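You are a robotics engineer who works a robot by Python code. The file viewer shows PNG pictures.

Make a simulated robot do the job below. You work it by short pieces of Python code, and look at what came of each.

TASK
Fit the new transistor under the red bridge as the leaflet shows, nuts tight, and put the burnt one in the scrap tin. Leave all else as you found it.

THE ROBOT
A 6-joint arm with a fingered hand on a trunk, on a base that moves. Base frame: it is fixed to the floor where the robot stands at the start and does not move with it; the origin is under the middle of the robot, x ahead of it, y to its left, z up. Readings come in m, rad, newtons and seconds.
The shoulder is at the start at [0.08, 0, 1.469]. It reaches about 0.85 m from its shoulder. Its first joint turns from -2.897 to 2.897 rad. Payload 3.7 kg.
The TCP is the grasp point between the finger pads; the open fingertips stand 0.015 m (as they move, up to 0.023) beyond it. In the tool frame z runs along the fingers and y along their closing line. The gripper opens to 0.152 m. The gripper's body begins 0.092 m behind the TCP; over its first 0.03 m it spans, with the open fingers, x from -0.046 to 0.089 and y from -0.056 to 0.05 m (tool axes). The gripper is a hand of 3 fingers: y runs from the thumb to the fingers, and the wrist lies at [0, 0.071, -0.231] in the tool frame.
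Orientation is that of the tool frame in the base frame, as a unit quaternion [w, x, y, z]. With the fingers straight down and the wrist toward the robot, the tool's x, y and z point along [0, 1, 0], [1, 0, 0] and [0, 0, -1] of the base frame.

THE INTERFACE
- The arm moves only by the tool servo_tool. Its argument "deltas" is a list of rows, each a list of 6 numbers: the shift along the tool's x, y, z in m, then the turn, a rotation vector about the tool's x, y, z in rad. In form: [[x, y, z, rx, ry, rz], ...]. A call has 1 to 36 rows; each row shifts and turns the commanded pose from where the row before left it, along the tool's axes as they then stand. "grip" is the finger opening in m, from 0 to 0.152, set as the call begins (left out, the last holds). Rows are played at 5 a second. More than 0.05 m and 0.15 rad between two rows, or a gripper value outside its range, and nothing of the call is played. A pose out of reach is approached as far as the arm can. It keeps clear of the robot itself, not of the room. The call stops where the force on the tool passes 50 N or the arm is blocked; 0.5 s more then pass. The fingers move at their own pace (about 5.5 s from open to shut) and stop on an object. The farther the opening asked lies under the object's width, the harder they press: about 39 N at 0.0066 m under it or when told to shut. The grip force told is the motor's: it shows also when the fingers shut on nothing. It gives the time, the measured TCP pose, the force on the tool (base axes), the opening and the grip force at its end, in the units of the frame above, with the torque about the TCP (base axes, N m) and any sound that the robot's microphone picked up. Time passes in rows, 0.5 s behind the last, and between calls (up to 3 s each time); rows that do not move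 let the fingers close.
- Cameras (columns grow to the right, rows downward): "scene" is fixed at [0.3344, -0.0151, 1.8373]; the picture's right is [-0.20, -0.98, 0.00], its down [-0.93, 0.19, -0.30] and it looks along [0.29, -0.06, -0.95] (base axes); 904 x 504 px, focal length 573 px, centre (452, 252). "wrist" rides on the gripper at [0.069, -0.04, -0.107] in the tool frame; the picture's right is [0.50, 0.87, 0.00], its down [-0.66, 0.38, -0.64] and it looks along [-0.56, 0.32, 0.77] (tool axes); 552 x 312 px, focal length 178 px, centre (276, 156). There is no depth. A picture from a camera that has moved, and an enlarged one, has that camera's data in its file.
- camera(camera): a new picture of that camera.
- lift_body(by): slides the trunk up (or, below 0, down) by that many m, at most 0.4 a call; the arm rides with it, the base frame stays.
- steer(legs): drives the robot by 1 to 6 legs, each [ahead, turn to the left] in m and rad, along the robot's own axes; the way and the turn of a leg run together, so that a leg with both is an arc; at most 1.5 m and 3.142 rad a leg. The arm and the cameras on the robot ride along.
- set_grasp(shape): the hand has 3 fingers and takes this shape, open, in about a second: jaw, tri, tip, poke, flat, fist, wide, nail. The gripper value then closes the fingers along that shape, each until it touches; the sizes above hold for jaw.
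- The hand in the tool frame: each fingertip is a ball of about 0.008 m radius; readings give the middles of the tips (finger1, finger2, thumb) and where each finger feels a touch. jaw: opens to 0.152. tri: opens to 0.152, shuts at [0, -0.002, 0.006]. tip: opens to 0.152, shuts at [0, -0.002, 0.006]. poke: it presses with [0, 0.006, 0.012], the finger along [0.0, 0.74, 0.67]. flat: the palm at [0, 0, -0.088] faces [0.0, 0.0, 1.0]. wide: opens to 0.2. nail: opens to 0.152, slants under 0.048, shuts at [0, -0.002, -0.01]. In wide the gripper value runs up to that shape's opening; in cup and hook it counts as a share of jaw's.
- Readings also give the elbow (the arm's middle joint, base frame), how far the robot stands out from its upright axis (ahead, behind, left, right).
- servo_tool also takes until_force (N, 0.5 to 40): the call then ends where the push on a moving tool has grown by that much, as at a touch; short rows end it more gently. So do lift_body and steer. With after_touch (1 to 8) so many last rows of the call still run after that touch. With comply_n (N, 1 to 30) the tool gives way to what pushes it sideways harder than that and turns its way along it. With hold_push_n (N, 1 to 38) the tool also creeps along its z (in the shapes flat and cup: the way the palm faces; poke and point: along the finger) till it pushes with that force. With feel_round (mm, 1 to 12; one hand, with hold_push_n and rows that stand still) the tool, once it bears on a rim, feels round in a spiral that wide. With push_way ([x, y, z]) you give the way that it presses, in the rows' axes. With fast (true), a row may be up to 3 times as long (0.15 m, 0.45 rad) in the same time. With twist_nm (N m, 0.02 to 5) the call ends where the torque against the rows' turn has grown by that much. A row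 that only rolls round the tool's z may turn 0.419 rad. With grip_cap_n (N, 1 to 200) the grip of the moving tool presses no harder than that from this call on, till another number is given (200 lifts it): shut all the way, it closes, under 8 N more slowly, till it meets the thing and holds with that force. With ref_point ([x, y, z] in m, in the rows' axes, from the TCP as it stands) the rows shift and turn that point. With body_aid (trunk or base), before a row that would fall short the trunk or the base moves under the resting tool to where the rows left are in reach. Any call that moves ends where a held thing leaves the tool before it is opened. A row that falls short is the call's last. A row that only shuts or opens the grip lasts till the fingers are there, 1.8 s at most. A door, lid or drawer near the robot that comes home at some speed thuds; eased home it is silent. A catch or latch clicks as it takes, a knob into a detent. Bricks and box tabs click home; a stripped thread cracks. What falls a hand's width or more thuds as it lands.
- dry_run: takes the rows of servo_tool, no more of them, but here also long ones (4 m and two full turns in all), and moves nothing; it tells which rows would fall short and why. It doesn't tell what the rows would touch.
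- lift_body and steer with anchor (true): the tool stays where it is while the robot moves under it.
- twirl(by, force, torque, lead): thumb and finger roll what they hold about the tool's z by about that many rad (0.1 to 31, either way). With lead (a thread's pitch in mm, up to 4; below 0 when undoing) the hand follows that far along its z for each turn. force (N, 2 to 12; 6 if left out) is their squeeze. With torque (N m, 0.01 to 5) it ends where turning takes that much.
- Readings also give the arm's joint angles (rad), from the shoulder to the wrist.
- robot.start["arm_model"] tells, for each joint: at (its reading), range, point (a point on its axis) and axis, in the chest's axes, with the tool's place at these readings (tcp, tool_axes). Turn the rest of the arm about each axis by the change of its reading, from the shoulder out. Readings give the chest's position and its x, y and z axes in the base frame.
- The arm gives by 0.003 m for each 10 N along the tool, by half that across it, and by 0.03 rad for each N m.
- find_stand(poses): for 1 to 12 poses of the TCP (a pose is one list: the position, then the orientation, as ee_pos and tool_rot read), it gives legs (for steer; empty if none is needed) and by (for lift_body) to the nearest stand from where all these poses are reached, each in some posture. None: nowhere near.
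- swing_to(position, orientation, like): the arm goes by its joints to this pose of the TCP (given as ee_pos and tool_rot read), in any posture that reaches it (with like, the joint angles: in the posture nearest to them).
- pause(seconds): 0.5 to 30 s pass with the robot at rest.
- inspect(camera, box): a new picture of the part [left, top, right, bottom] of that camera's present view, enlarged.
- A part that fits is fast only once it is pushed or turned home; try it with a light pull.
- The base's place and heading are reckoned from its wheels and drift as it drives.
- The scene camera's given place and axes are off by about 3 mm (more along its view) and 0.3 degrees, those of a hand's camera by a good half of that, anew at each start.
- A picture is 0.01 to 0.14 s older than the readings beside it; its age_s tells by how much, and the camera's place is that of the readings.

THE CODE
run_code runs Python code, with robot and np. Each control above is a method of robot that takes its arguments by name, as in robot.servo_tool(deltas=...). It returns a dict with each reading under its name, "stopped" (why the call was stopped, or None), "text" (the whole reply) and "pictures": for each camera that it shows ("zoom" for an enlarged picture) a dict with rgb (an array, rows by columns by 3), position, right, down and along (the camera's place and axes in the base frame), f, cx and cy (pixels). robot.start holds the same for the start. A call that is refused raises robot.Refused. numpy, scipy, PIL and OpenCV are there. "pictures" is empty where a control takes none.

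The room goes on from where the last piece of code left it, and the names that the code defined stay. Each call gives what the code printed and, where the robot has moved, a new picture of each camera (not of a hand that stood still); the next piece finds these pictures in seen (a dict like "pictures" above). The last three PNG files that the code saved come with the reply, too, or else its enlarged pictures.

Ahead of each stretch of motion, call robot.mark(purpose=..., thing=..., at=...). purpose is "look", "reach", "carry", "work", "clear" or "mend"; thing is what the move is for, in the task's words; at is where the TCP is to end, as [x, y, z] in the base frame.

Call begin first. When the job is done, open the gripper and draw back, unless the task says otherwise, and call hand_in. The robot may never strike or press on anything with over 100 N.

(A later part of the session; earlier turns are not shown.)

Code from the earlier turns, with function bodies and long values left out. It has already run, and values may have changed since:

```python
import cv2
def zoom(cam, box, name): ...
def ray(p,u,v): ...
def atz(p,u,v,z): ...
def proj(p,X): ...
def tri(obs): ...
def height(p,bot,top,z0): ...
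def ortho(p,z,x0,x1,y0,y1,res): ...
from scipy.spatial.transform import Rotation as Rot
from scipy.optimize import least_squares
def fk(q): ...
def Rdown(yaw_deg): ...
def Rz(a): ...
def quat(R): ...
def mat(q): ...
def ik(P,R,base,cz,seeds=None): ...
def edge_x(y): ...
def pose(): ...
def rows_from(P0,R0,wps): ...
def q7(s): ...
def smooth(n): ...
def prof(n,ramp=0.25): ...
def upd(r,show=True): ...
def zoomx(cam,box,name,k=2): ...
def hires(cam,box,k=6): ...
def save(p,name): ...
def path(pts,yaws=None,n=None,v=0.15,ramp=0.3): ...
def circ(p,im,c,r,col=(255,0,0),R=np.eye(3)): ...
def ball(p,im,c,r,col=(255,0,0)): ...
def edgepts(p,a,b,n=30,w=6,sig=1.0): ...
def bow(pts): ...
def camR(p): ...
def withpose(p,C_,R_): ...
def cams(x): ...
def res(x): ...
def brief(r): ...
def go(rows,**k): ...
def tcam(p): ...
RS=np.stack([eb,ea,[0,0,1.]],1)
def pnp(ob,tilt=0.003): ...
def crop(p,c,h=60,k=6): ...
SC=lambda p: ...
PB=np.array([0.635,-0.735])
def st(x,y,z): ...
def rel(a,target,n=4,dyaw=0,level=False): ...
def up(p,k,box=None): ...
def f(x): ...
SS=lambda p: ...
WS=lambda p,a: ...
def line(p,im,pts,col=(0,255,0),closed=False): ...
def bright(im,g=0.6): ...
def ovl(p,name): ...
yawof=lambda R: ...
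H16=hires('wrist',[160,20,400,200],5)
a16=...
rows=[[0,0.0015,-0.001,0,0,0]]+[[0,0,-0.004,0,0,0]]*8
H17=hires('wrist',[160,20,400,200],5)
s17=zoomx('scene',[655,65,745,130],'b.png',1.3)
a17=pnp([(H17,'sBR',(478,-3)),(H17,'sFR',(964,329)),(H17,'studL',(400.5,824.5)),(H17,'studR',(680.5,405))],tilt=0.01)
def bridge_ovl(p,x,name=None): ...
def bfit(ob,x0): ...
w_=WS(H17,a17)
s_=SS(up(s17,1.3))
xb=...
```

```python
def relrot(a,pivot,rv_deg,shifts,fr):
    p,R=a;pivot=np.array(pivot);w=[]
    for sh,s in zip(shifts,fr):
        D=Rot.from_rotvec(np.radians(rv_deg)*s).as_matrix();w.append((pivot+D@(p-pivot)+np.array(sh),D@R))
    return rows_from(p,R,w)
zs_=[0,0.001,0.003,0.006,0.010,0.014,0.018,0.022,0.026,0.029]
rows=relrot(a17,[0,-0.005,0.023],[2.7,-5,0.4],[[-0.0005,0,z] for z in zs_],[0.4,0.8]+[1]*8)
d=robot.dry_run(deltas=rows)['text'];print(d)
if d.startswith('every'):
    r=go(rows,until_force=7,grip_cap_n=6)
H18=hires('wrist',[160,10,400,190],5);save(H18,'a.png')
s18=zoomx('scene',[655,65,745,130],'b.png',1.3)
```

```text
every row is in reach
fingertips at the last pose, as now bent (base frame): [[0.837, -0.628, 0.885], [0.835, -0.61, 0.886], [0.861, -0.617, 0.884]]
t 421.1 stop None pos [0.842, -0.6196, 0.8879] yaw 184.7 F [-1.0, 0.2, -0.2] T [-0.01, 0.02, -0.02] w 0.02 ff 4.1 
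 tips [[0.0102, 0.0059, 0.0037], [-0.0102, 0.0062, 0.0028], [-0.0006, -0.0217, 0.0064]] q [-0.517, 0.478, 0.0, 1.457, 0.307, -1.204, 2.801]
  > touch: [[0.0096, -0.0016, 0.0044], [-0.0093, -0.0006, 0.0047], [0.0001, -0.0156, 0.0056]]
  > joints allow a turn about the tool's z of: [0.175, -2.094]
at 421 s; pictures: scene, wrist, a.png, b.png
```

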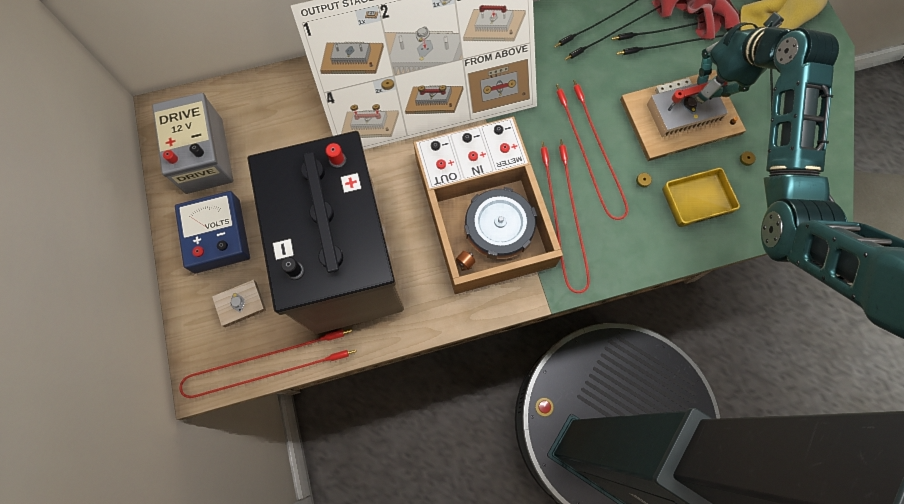

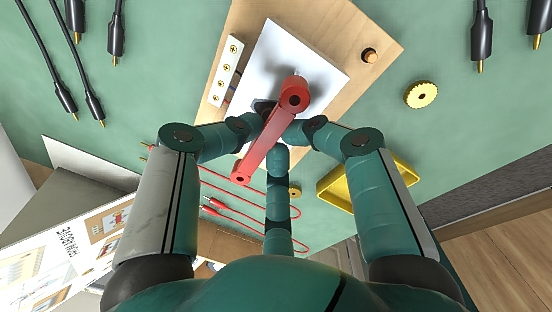

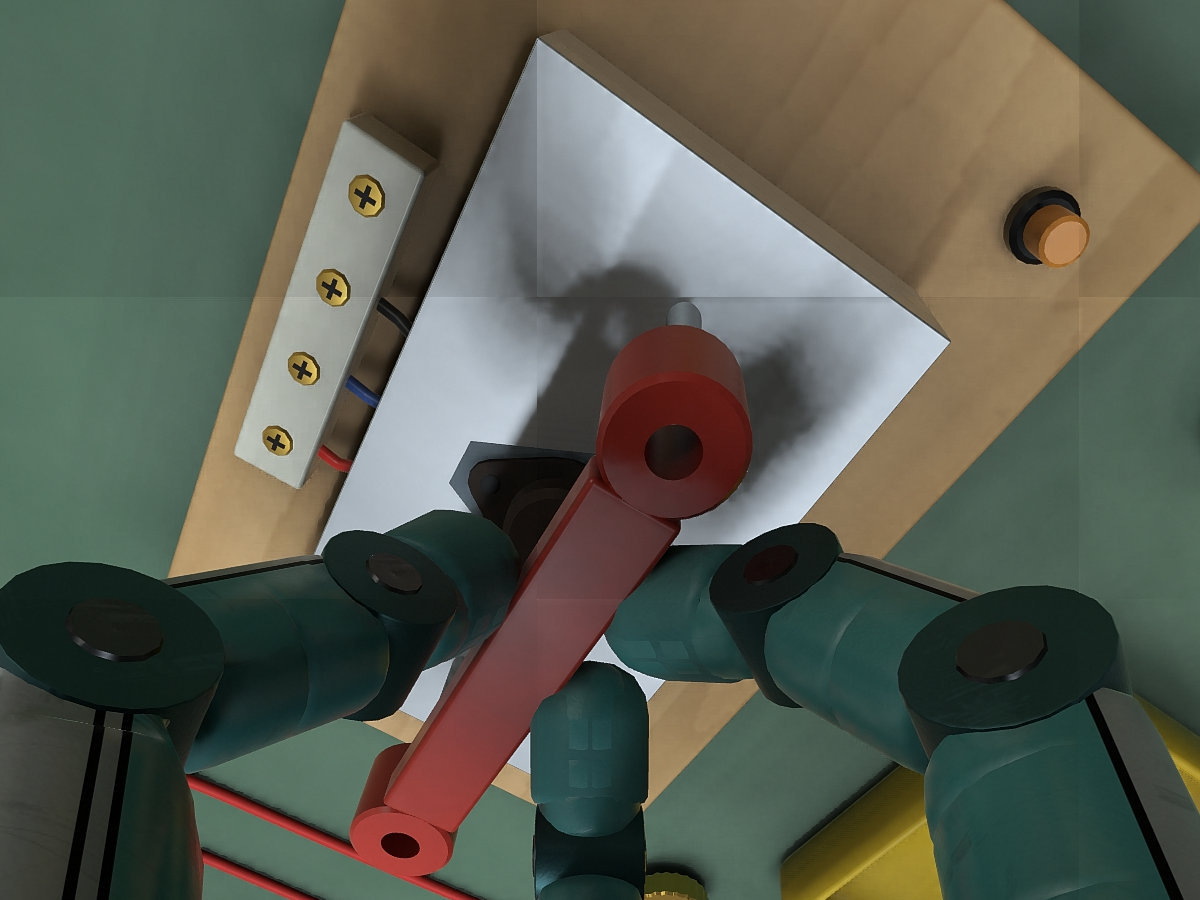

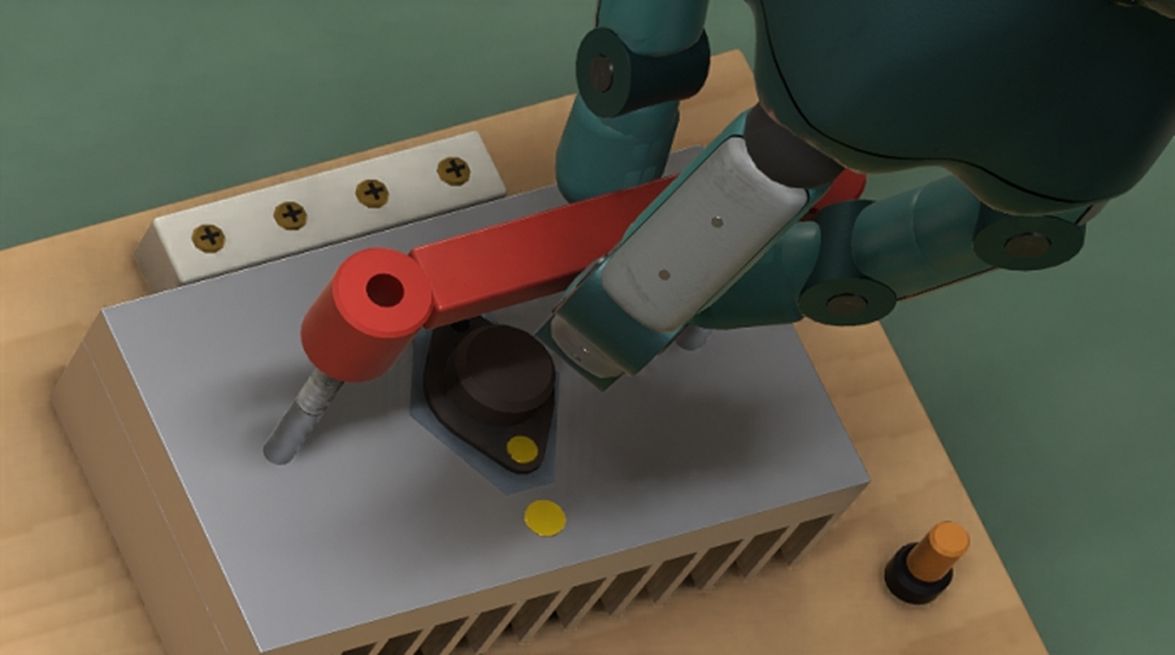

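```python
a18=pnp([(H18,'sBR',(538,38)),(H18,'sFR',(950,342)),(H18,'mBR',(470,441)),(H18,'mBL',(449,482))],tilt=0.005)
w_=WS(H18,a18);s_=SS(up(s18,1.3))
xb=bfit([(w_,'c',-.0443,.0175,(674,452)),(w_,'c',.0443,.0175,(400.5,845)),(s_,'c',.0443,.0175,(385,291)),(w_,'e',-.0443,0,(680,325)),(w_,'e',.0443,0,(400,743)),(s_,'e',.0443,0,(352,381)),(s_,'e',.0443,0,(301,335)),(s_,'e',-.0443,.017,(866,184))],np.array([0,0,0.038,0,0,0]))
P,R=pose();Rb=RS@Rot.from_rotvec(-xb[3:]*[1,1,0]).as_matrix()@RS.T@R
robot.mark(purpose='carry',thing='red bridge, to park on the mat',at=[*map(float,PB),0.802])
if np.abs(np.degrees(xb[3:])).max()<6:
    r=go(path([P+[-0.005,0,0.025],P+[-0.06,-0.03,0.03],[*PB,0.90],[*PB,0.85],[*PB,0.811]],Rb,v=0.11))
    if r['stopped'] is None and r['width']>0.012:
        P,R=pose();r=go(rows_from(P,R,[(P-[0,0,0.002*i],R) for i in range(1,9)]),until_force=2)
H19=hires('wrist',[160,20,400,200],5);save(H19,'a.png')
s19=zoomx('scene',[735,165,815,220],'b.png',1.3)
s20=zoomx('scene',[660,80,720,122],'c.png',1.5)
```

```text
tcp in stage mm [-7.7378 -9.8681 58.3097] yaw 180.28 z axis [ 0.088   0.0495 -0.9949] res [-0.1 -0.3 -0.2  0.2  0.6 -0.2 -0.2  0.4  0.1 -0. ]
bridge mm [ 0.7504 -0.0405 39.1545] deg [-0.8769 -3.1971  0.1139] [ 0.2  0.3 -0.4  0.1  0.2 -0.1  0.4 -0.   0.5 -0.1 -0.3]
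t 425.2 stop None pos [0.6343, -0.7353, 0.8114] yaw 184.8 F [0.0, -0.1, -0.4] T [0.0, 0.02, -0.03] w 0.02 ff 4.3 
 tips [[0.0102, 0.0059, 0.0037], [-0.0102, 0.0062, 0.0028], [-0.0006, -0.0217, 0.0064]] q [0.003, 0.112, 0.0, 1.728, 0.588, -1.393, 2.313]
  > touch: [[0.0102, -0.0011, 0.0039], [-0.0099, -0.0017, 0.0041], [0.0, -0.015, 0.0058]]
  > joints allow a turn about the tool's z of: [0.524, -1.047]
t 427.5 stop stopped in row 8: the force on the tool changed by as much as was asked; the commanded pose now lies on the row's line, as far along as the tool got pos [0.6345, -0.7351, 0.7978] yaw 184.8 F [0.6, -0.4, 0.9] T [0.0, -0.04, 0.01] w 0.0189 ff 5.6 
 tips [[0.0102, 0.0059, 0.0037], [-0.0092, 0.0059, 0.0037], [0.0002, -0.0209, 0.0078]] q [0.003, 0.108, 0.0, 1.681, 0.595, -1.351, 2.283]
  > touch: [[0.0101, -0.0008, 0.0049], [-0.0092, -0.0015, 0.0037], [0.0004, -0.0145, 0.007]]
  > joints allow a turn about the tool's z of: [0.524, -1.222]
  > stopped in row 8: the force on the tool changed by as much as was asked; the commanded pose now lies on the row's line, as far along as the tool got
at 427 s; pictures: scene, wrist, a.png, b.png, c.png
```

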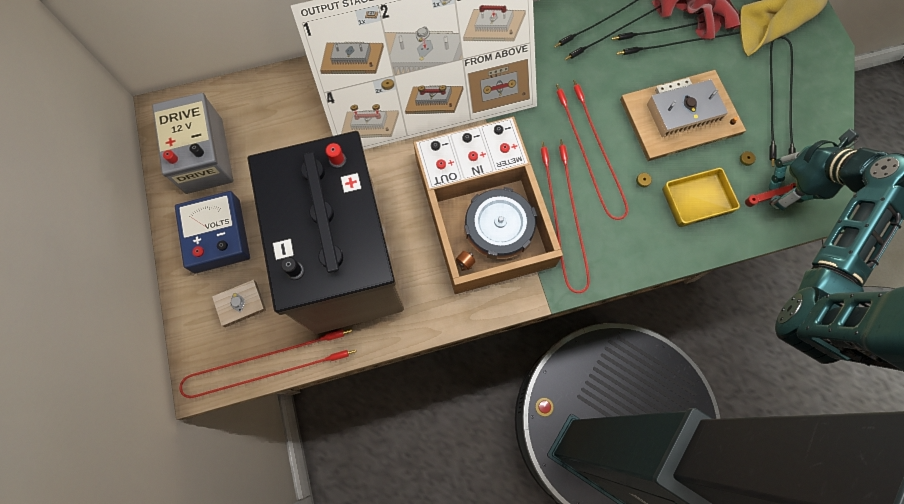

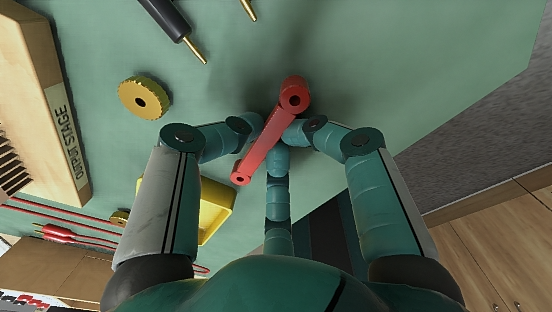

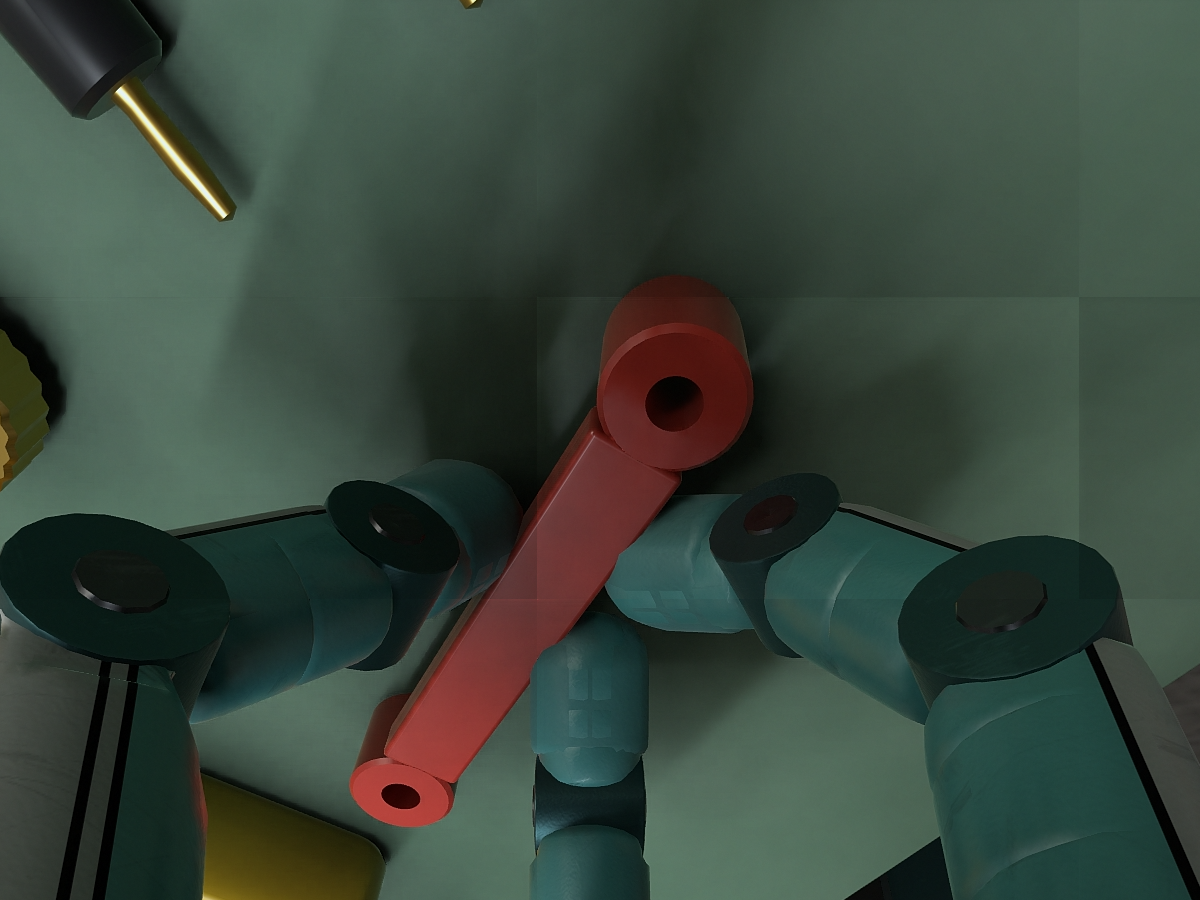

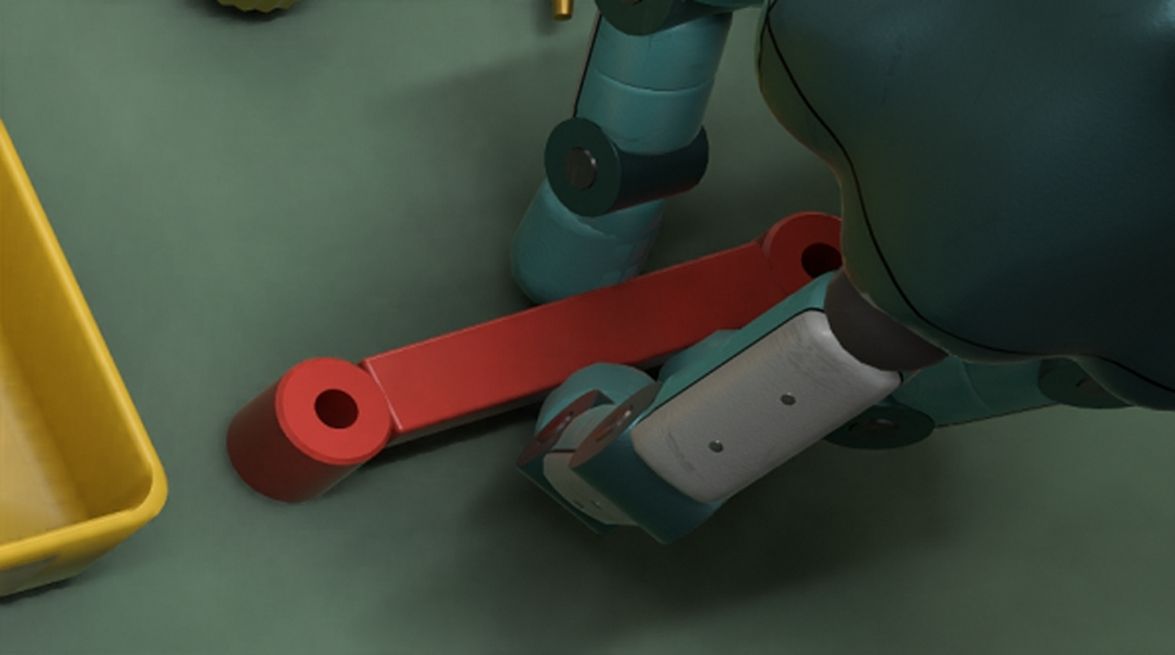

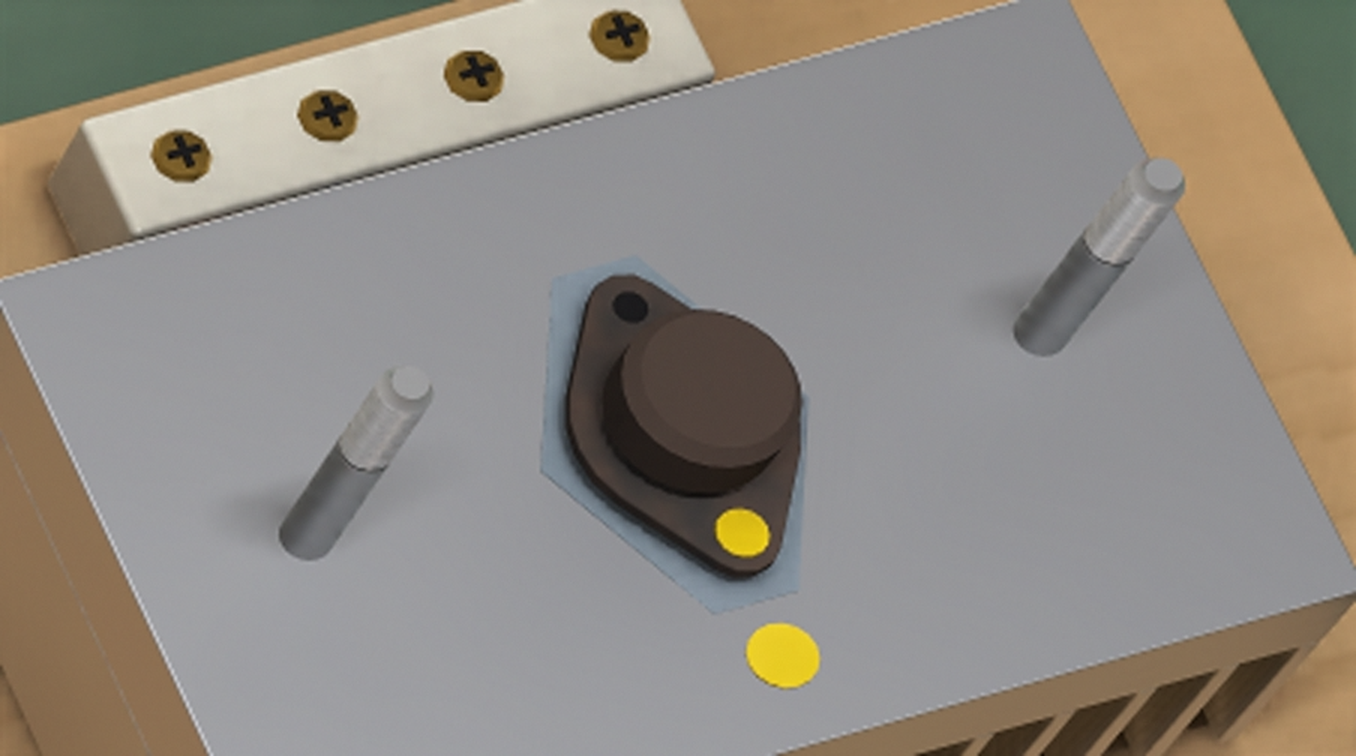

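```python
robot.mark(purpose='clear',thing='red bridge',at=[*map(float,PB),0.84])
r=go([[0,0,0,0,0,0]],grip=0.034)
H20=hires('wrist',[160,20,400,200],5);PBpose=pose()
T=st(-0.0005,0,0.0166)
robot.mark(purpose='reach',thing='burnt transistor',at=[*map(float,T)])
P,R=pose()
r=go(path([P+[0,0,0.07],P+[0,0,0.12],T+[-0.05,-0.02,0.09],T+[0,0,0.07],T+[0,0,0.024]],184.6,v=0.15))
H21=hires('wrist',[160,15,400,195],5);save(H21,'a.png')
def tr_ovl(p,x,name=None,g=0.7):
    R=Rot.from_rotvec(x[3:]).as_matrix();im=bright(p['rgb'],g);Tf=lambda v: x[:3]+R@np.array(v)
    circ(p,im,Tf([0,0,0.002]),0.0095,(0,255,255),R);circ(p,im,Tf([0,0,0.007]),0.0095,(0,255,0),R);circ(p,im,Tf([0,0,0.0088]),0.008,(255,0,0),R)
    circ(p,im,Tf([0.015,0,0.002]),0.002,(255,0,255),R);circ(p,im,Tf([-0.0145,0,0.002]),0.003,(255,0,255),R);circ(p,im,Tf([0,0,0.002]),0.013,(0,0,255),R)
    if name: save(im,name)
    return im
tr_ovl(SS(up(s20,3,(300,140,620,470))),np.array([0,0,0,0,0,0.]),'b.png');
```

```text
t 428.7 stop None pos [0.6336, -0.7345, 0.7988] yaw 184.8 F [0.7, 0.4, -0.2] T [0.01, 0.0, 0.02] w 0.0341 ff 0.2 
 tips [[0.021, 0.0113, 0.0067], [-0.0209, 0.012, 0.0056], [0.0, -0.0266, 0.0069]] q [0.0, 0.106, 0.0, 1.682, 0.593, -1.349, 2.286]
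  > mean force: [0.05, -0.32, 0.41]
  > joints allow a turn about the tool's z of: [0.524, -1.222]
t 432.4 stop None pos [0.8491, -0.6095, 0.8717] yaw 184.5 F [-0.3, 0.1, 0.8] T [0.01, -0.05, 0.0] w 0.0334 ff 0.0 
 tips [[0.0226, 0.012, 0.0058], [-0.0209, 0.012, 0.0056], [0.0, -0.0266, 0.0069]] q [-0.581, 0.539, 0.0, 1.307, 0.197, -1.18, 2.841]
  > joints allow a turn about the tool's z of: [0.0, -1.571]
at 432 s; pictures: scene, wrist, a.png, b.png
```

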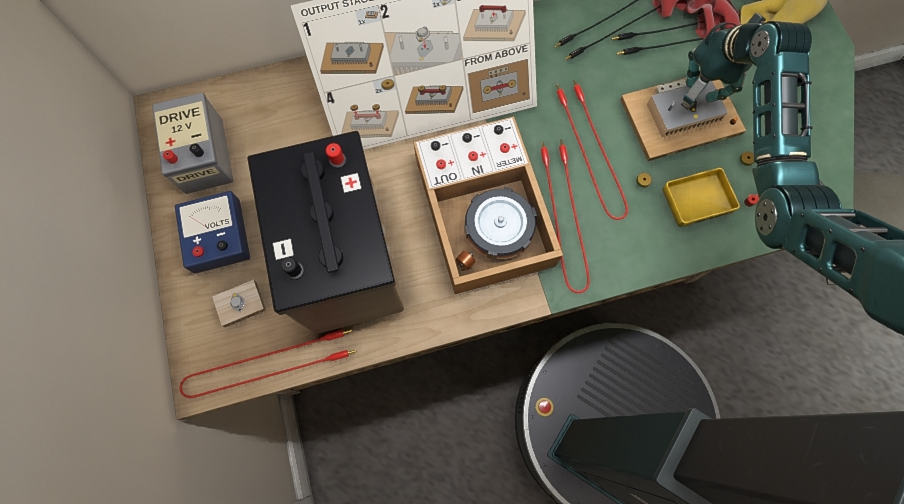

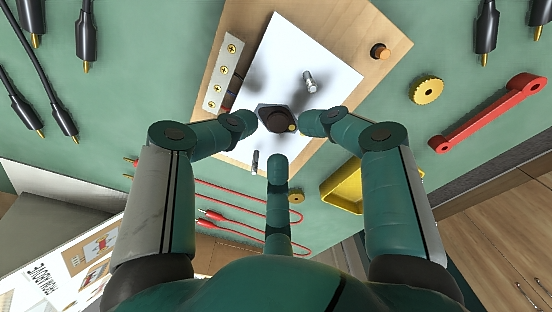

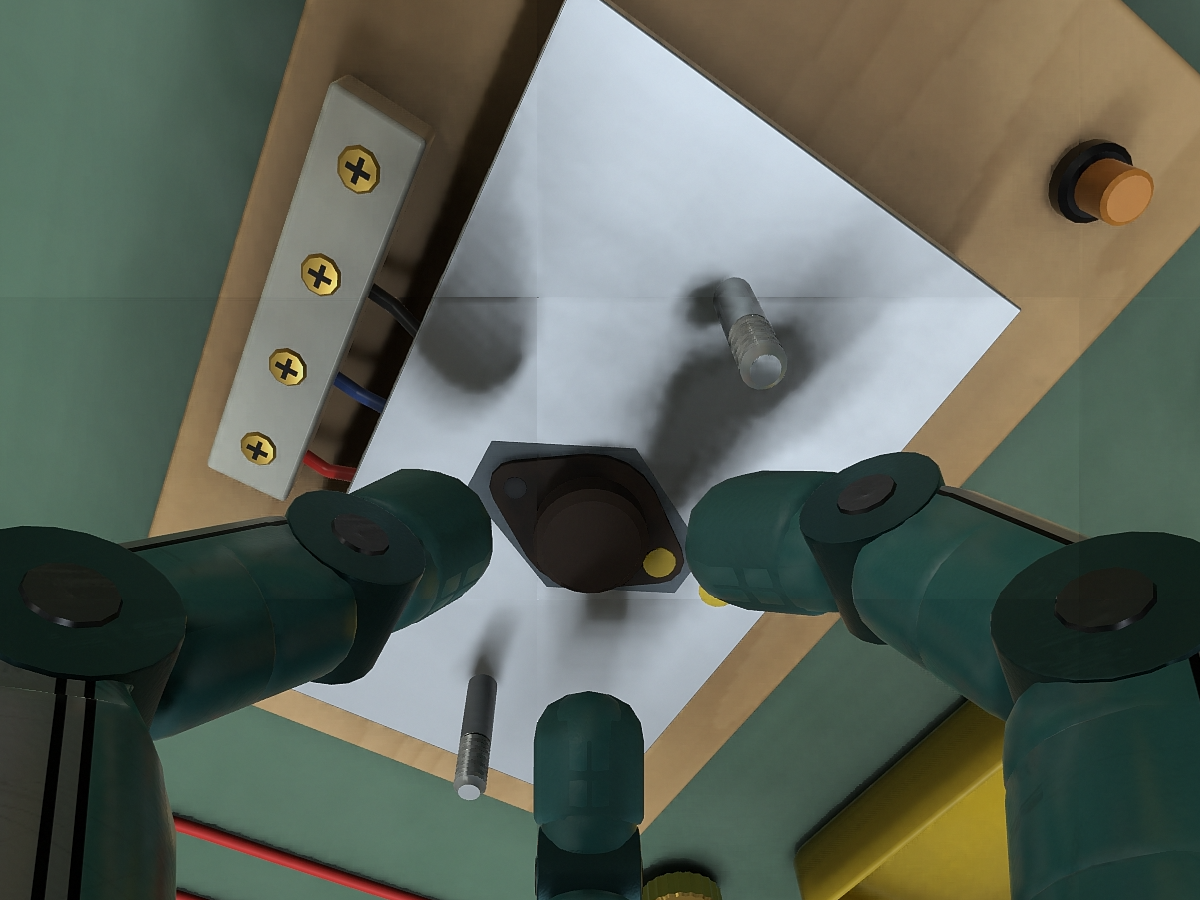

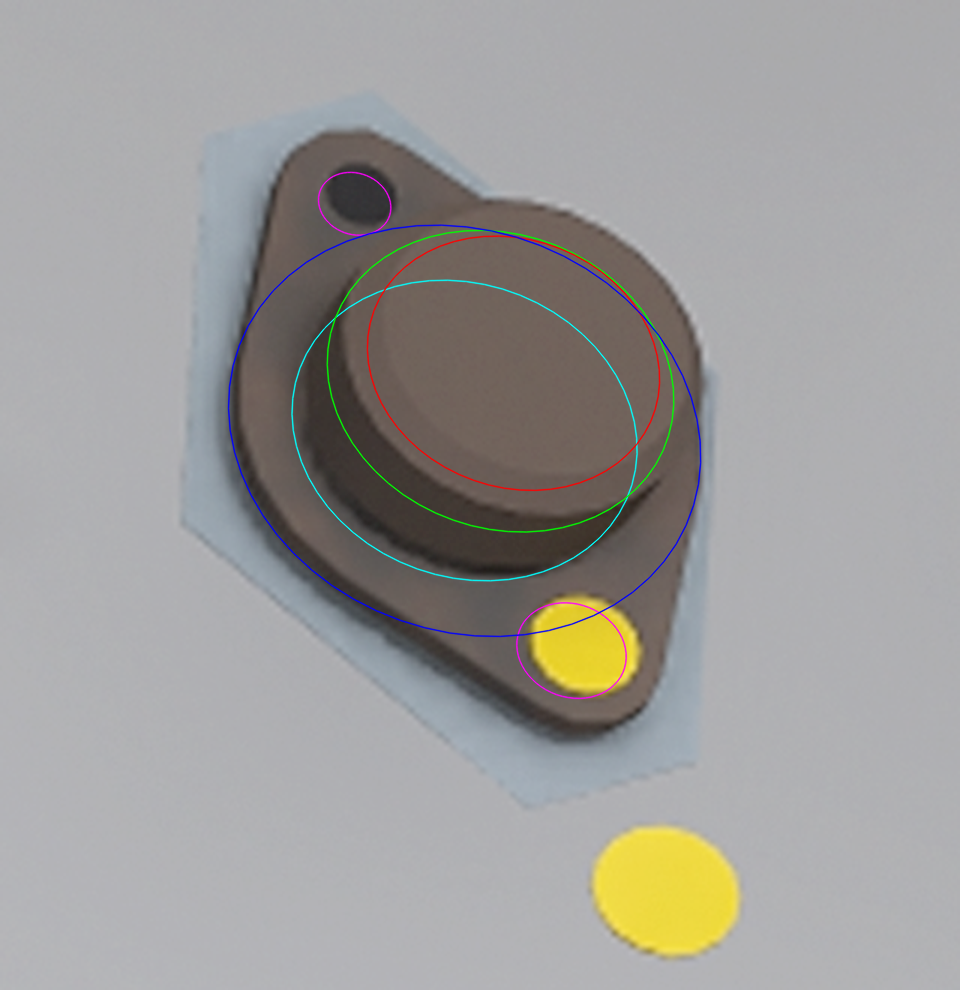

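```python
a21=pnp([(H21,'sFR',(1021,309)),(H21,'studL',(469,792.5)),(H21,'studR',(765.5,372)),(H21,'mBR',(492,441)),(H21,'mFL',(672,593.5))],tilt=0.004)
w_=WS(H21,a21);s_=SS(up(s20,3,(300,140,620,470)))
print(tri([(w_,659.5,563),(s_,585,645)]),tri([(w_,515,488),(s_,360,194)]),tri([(w_,591,545),(s_,531,342)]))
def tr_ovl(p,x,name=None,g=0.7):
    R=Rot.from_rotvec(x[3:]).as_matrix();im=bright(p['rgb'],g);Tf=lambda v: x[:3]+R@np.array(v)
    circ(p,im,Tf([0,0,0.0028]),0.0098,(0,255,255),R);circ(p,im,Tf([0,0,0.009]),0.0098,(0,255,0),R);circ(p,im,Tf([0,0,0.0105]),0.0083,(255,0,0),R)
    circ(p,im,Tf([0.015,0,0.0028]),0.002,(255,0,255),R);circ(p,im,Tf([-0.015,0,0.0028]),0.003,(255,0,255),R);circ(p,im,Tf([0,0,0.0028]),0.0127,(0,0,255),R)
    if name: save(im,name)
    return im
x=np.array([0,-0.0003,0,0,0,0.012])
save(np.hstack([tr_ovl(SS(up(s20,2.4,(300,140,620,470))),x)[:790],tr_ovl(up(w_,3.3,(470,400,710,640)),x,g=0.5)[:790]]),'a.png')
```

```text
tcp in stage mm [ 0.8158 -0.6481 40.319 ] yaw 179.86 z axis [-0.0066  0.0035 -1.    ] res [-0.4  1.2 -0.4  0.2  0.1 -1.2 -0.8  1.   1.8 -0.9  1.2  0.6]
(array([-0.0149, -0.0004,  0.0028]), [5.914756766786964e-05, 5.914756766791761e-05]) (array([ 0.0151, -0.0004,  0.0024]), [0.00012593006013574738, 0.00012593006013578167]) (array([ 0.0002, -0.0009,  0.0099]), [0.00014125477382418504, 0.00014125477382416108])
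at 432 s; pictures: a.png
```

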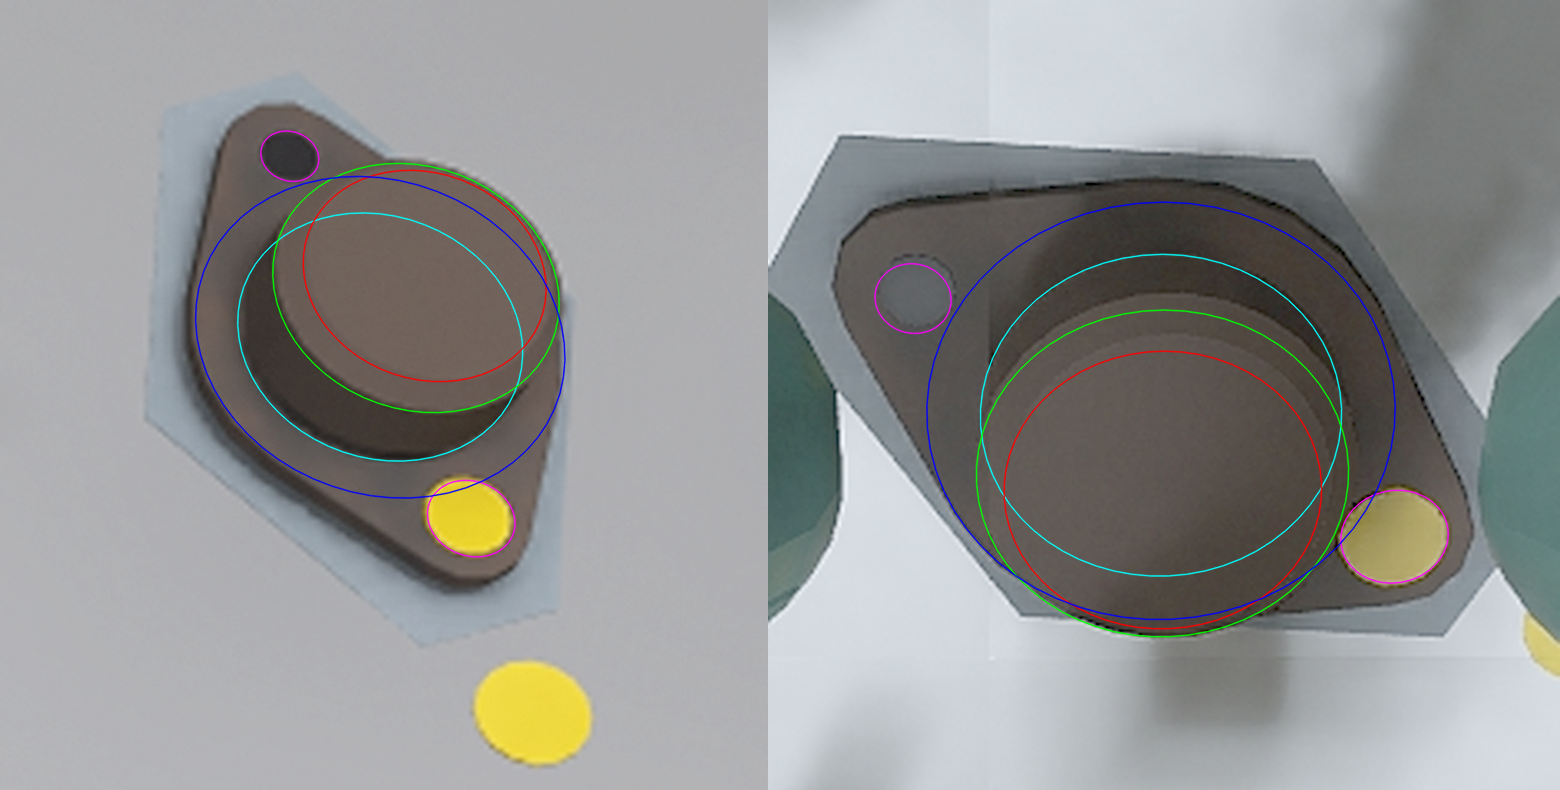

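```python
r=go(rel(a21,[0.0001,-0.0005,0.0161],6,level=True),grip=0.027,until_force=2.5)
r=go([[0]*6]*2,grip=0.0,grip_cap_n=8)
H22=hires('wrist',[160,15,400,200],5);save(bright(H22['rgb'],0.75),'a.png')
s22=zoomx('scene',[660,80,720,122],'b.png',1.3)
```

```text
t 434.0 stop None pos [0.8484, -0.6096, 0.8474] yaw 184.3 F [-0.4, -0.1, 0.8] T [0.0, 0.0, 0.03] w 0.0276 ff 0.1 
 tips [[0.0192, 0.011, 0.006], [-0.0193, 0.0105, 0.0061], [0.0001, -0.0222, 0.0065]] q [-0.581, 0.522, 0.0, 1.248, 0.206, -1.096, 2.822]
  > touch: [-, [-0.0169, 0.0118, 0.0166], -]
  > joints allow a turn about the tool's z of: [0.0, -1.396]
t 435.5 stop None pos [0.8487, -0.6095, 0.8477] yaw 184.5 F [1.3, -0.1, 1.7] T [0.04, -0.07, 0.0] w 0.0167 ff 8.2 
 tips [[0.0137, 0.0074, 0.0052], [-0.0152, 0.0084, 0.006], [0.0004, -0.0173, 0.0065]] q [-0.581, 0.522, 0.0, 1.25, 0.208, -1.094, 2.822]
  > mean force: [0.3, 0.35, 1.5]
  > touch: [[0.0073, 0.0046, 0.006], [-0.0095, 0.0068, 0.0084], [-0.0009, -0.0181, 0.0149]]
  > joints allow a turn about the tool's z of: [0.0, -1.396]
at 435 s; pictures: scene, wrist, a.png, b.png
```

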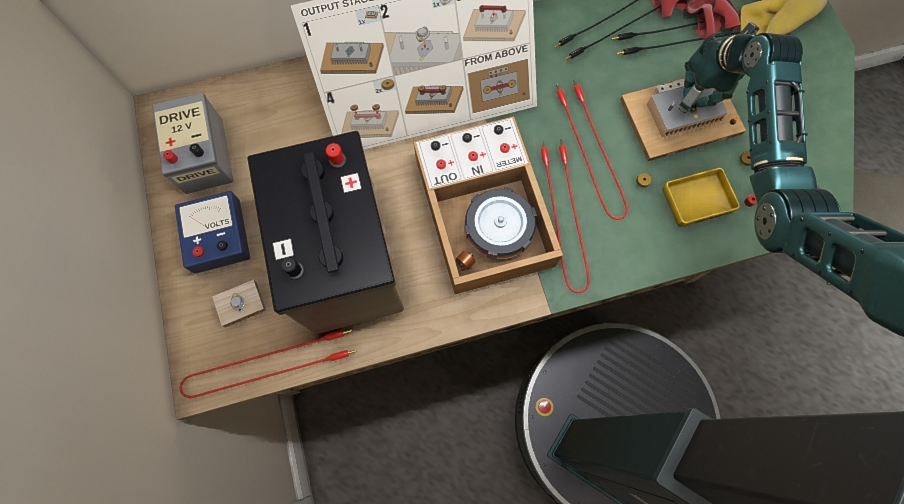

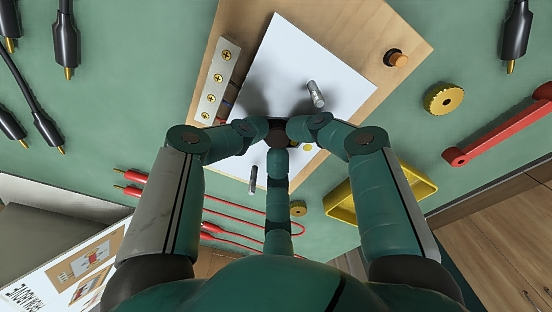

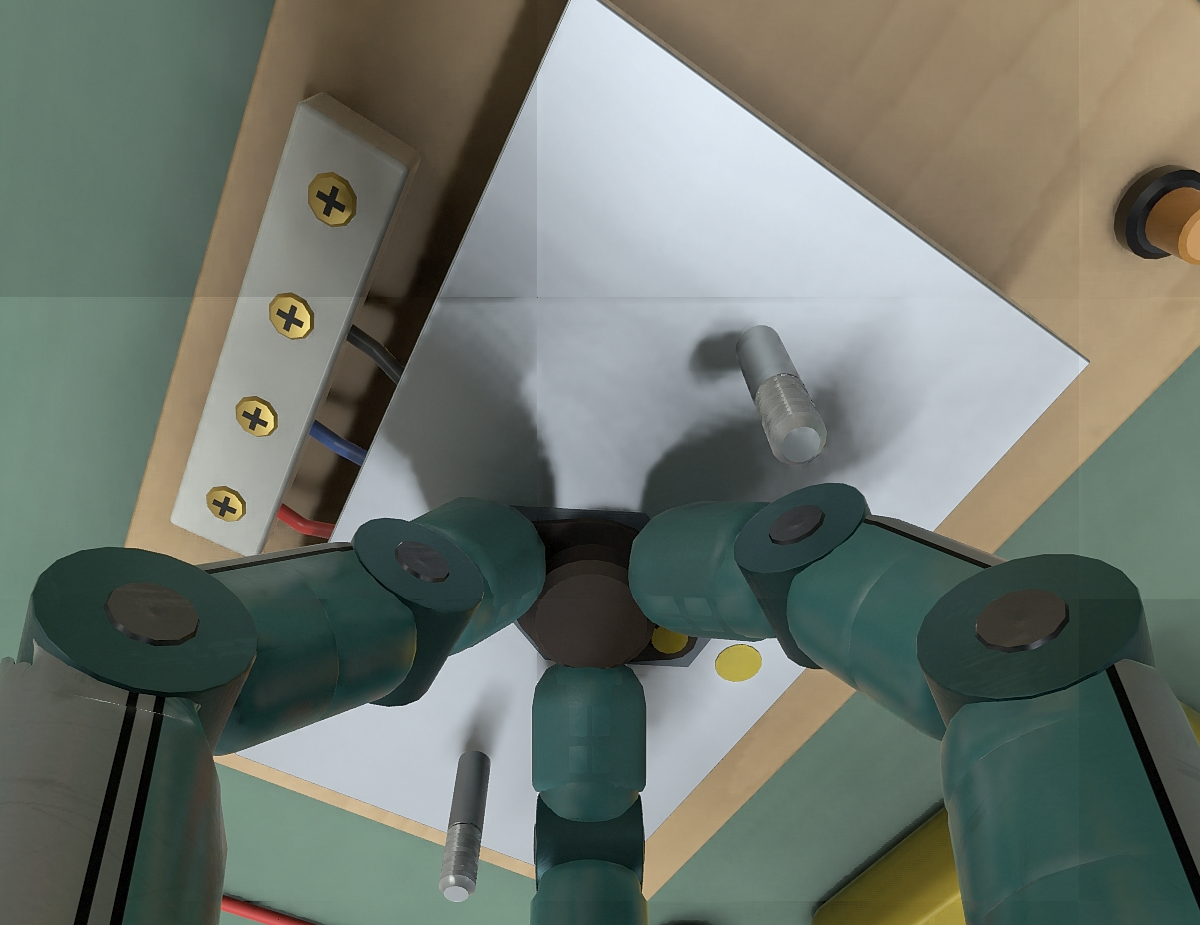

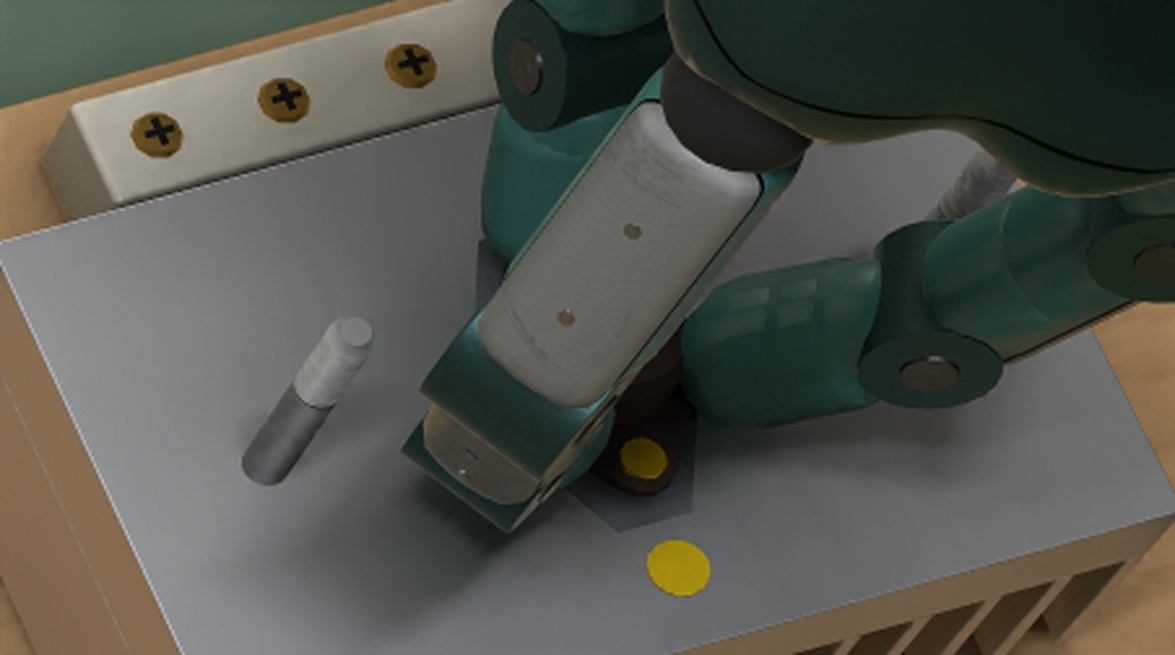

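```python
a22=pnp([(H22,'sFR',(1090,362)),(H22,'studL',(457,894)),(H22,'studR',(802,445)),(H22,'dot',(738.5,663)),(H22,'mFL',(689,667))],tilt=0.004)
TIN=np.array([0.662,-0.583])
robot.mark(purpose='carry',thing='burnt transistor',at=[*map(float,TIN),0.808])
r=go([[0,0,-z,0,0,0] for z in (0.001,0.002,0.003,0.004,0.004,0.004,0.004)],until_force=10)
H23=hires('wrist',[160,15,400,200],5);save(bright(H23['rgb'],0.75),'a.png')
s23=zoomx('scene',[660,80,720,122],'b.png',1.3)
```

```text
tcp in stage mm [ 1.0196 -0.2997 17.3072] yaw 179.73 z axis [ 0.0072 -0.     -1.    ] res [ 0.1  0.5  0.4  0.3 -0.1 -0.6  0.1  0.1 -0.5 -0.1  0.8  0.3]
t 437.4 stop None pos [0.8478, -0.6104, 0.8699] yaw 184.5 F [-0.4, 1.0, 0.4] T [0.04, 0.02, 0.03] w 0.018 ff 8.2 
 tips [[0.0136, 0.0082, 0.0041], [-0.0142, 0.0087, 0.0067], [0.0004, -0.0173, 0.0065]] q [-0.579, 0.531, 0.0, 1.316, 0.199, -1.169, 2.838]
  > touch: [[0.0079, 0.0043, 0.006], [-0.0102, 0.0056, 0.0078], [-0.0007, -0.0181, 0.0134]]
  > joints allow a turn about the tool's z of: [0.0, -1.571]
  > heard: pop
at 437 s; pictures: scene, wrist, a.png, b.png
```

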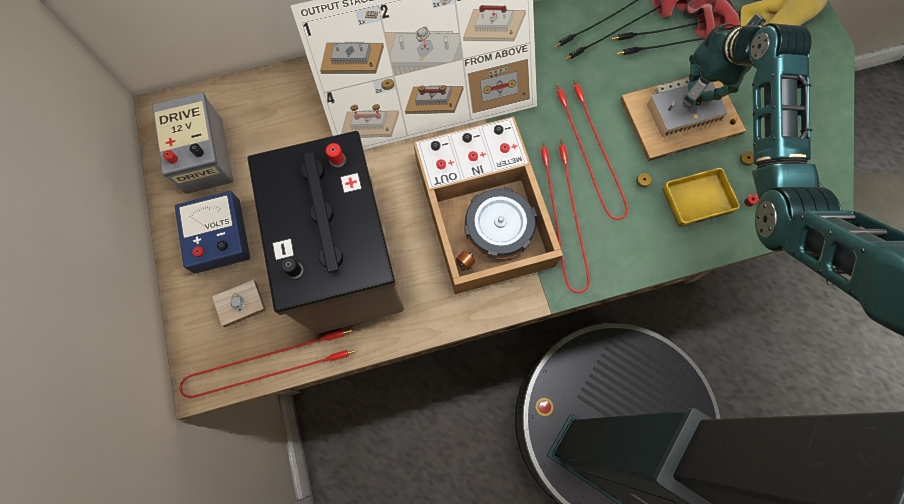

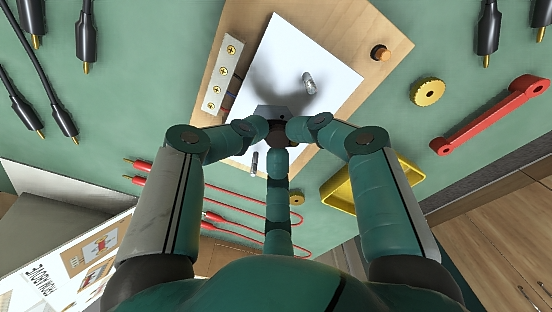

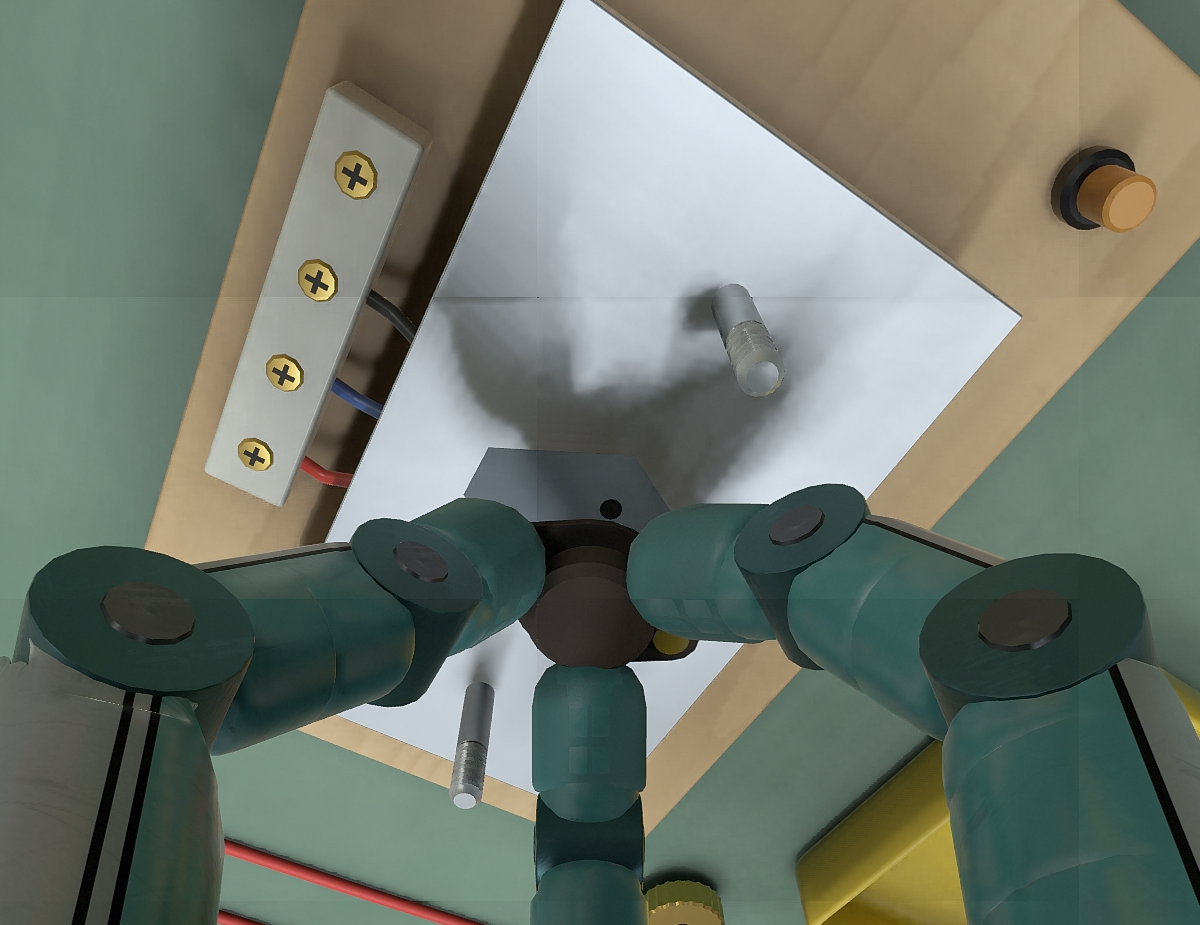

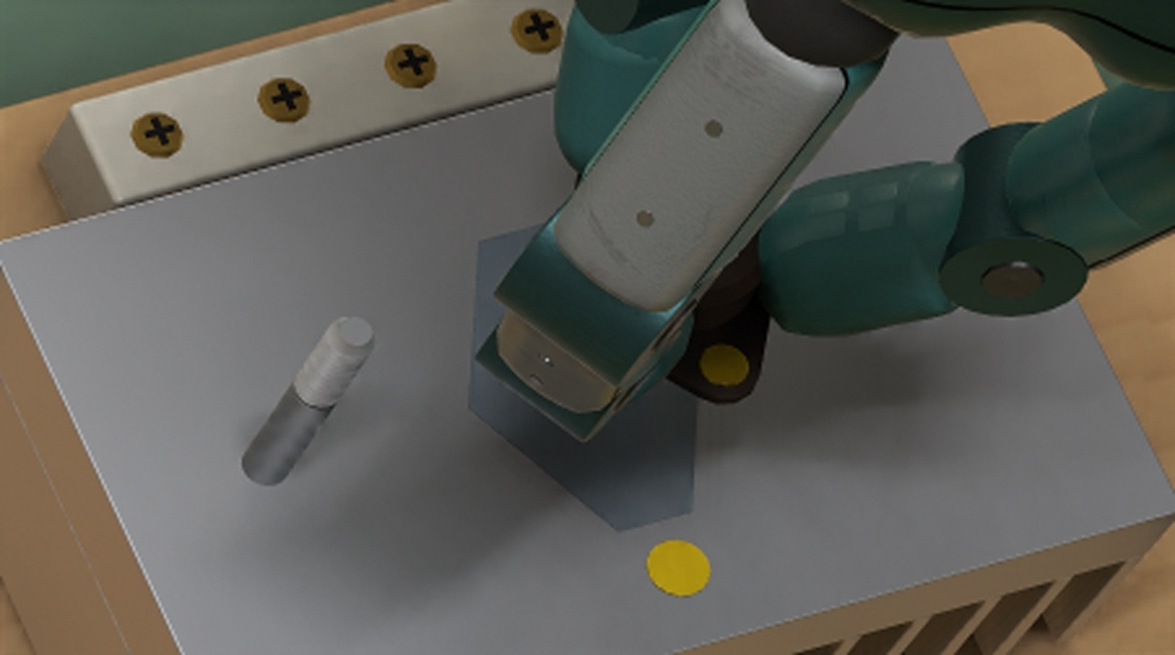

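```python
a23=pnp([(H23,'sFR',(1023,317)),(H23,'studL',(464.5,801)),(H23,'studR',(763,378)),(H23,'mBR',(489,447))],tilt=0.004)
print(atz(WS(H23,a23),611,509,0.0003)*1e3)
TIN=np.array([0.654,-0.583])
P,R=pose()
r=go(path([P+[0,0,0.03],P+[-0.06,0.005,0.035],[*TIN,0.90],[*TIN,0.86],[*TIN,0.822]],185,v=0.12))
if r['stopped'] is None and r['width']>0.012:
    r=go([[0,0,0.0025,0,0,0]]*10,until_force=1.5)
H24=hires('wrist',[160,45,400,220],5);save(bright(H24['rgb'],0.75),'a.png')
s24=zoomx('scene',[660,80,720,122],'b.png',1.3)
```

```text
tcp in stage mm [ 0.3363 -1.0482 38.5452] yaw 179.91 z axis [ 0.0038  0.0008 -1.    ] res [-0.2  0.4 -0.1 -0.1  0.4 -1.  -0.2  1.   1.3  0.1]
[-1.7839 -5.6231  0.3   ]
t 440.9 stop None pos [0.6534, -0.5801, 0.8213] yaw 184.9 F [-0.4, -0.6, 0.1] T [0.0, -0.01, 0.01] w 0.0175 ff 8.2 
 tips [[0.014, 0.0079, 0.0062], [-0.0142, 0.0087, 0.0067], [0.0004, -0.0173, 0.0065]] q [-0.529, -0.068, 0.0, 1.984, 0.232, -1.253, 2.796]
  > touch: [[0.0081, 0.0066, 0.0056], [-0.0107, 0.006, 0.0083], [-0.001, -0.018, 0.015]]
  > joints allow a turn about the tool's z of: [0.175, -1.396]
t 442.8 stop stopped in row 7: the force on the tool changed by as much as was asked; the commanded pose now lies on the row's line, as far along as the tool got pos [0.655, -0.5818, 0.8076] yaw 184.9 F [-0.5, 0.8, 0.9] T [-0.01, 0.03, -0.02] w 0.0171 ff 8.0 
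 tips [[0.014, 0.0079, 0.0062], [-0.0142, 0.0087, 0.0067], [0.0004, -0.0173, 0.0065]] q [-0.529, -0.075, 0.0, 1.941, 0.237, -1.206, 2.784]
  > touch: [[0.0086, 0.0061, 0.0064], [-0.0095, 0.0051, 0.0084], [-0.0007, -0.0168, 0.0149]]
  > joints allow a turn about the tool's z of: [0.175, -1.396]
  > stopped in row 7: the force on the tool changed by as much as was asked; the commanded pose now lies on the row's line, as far along as the tool got
at 443 s; pictures: scene, wrist, a.png, b.png
```

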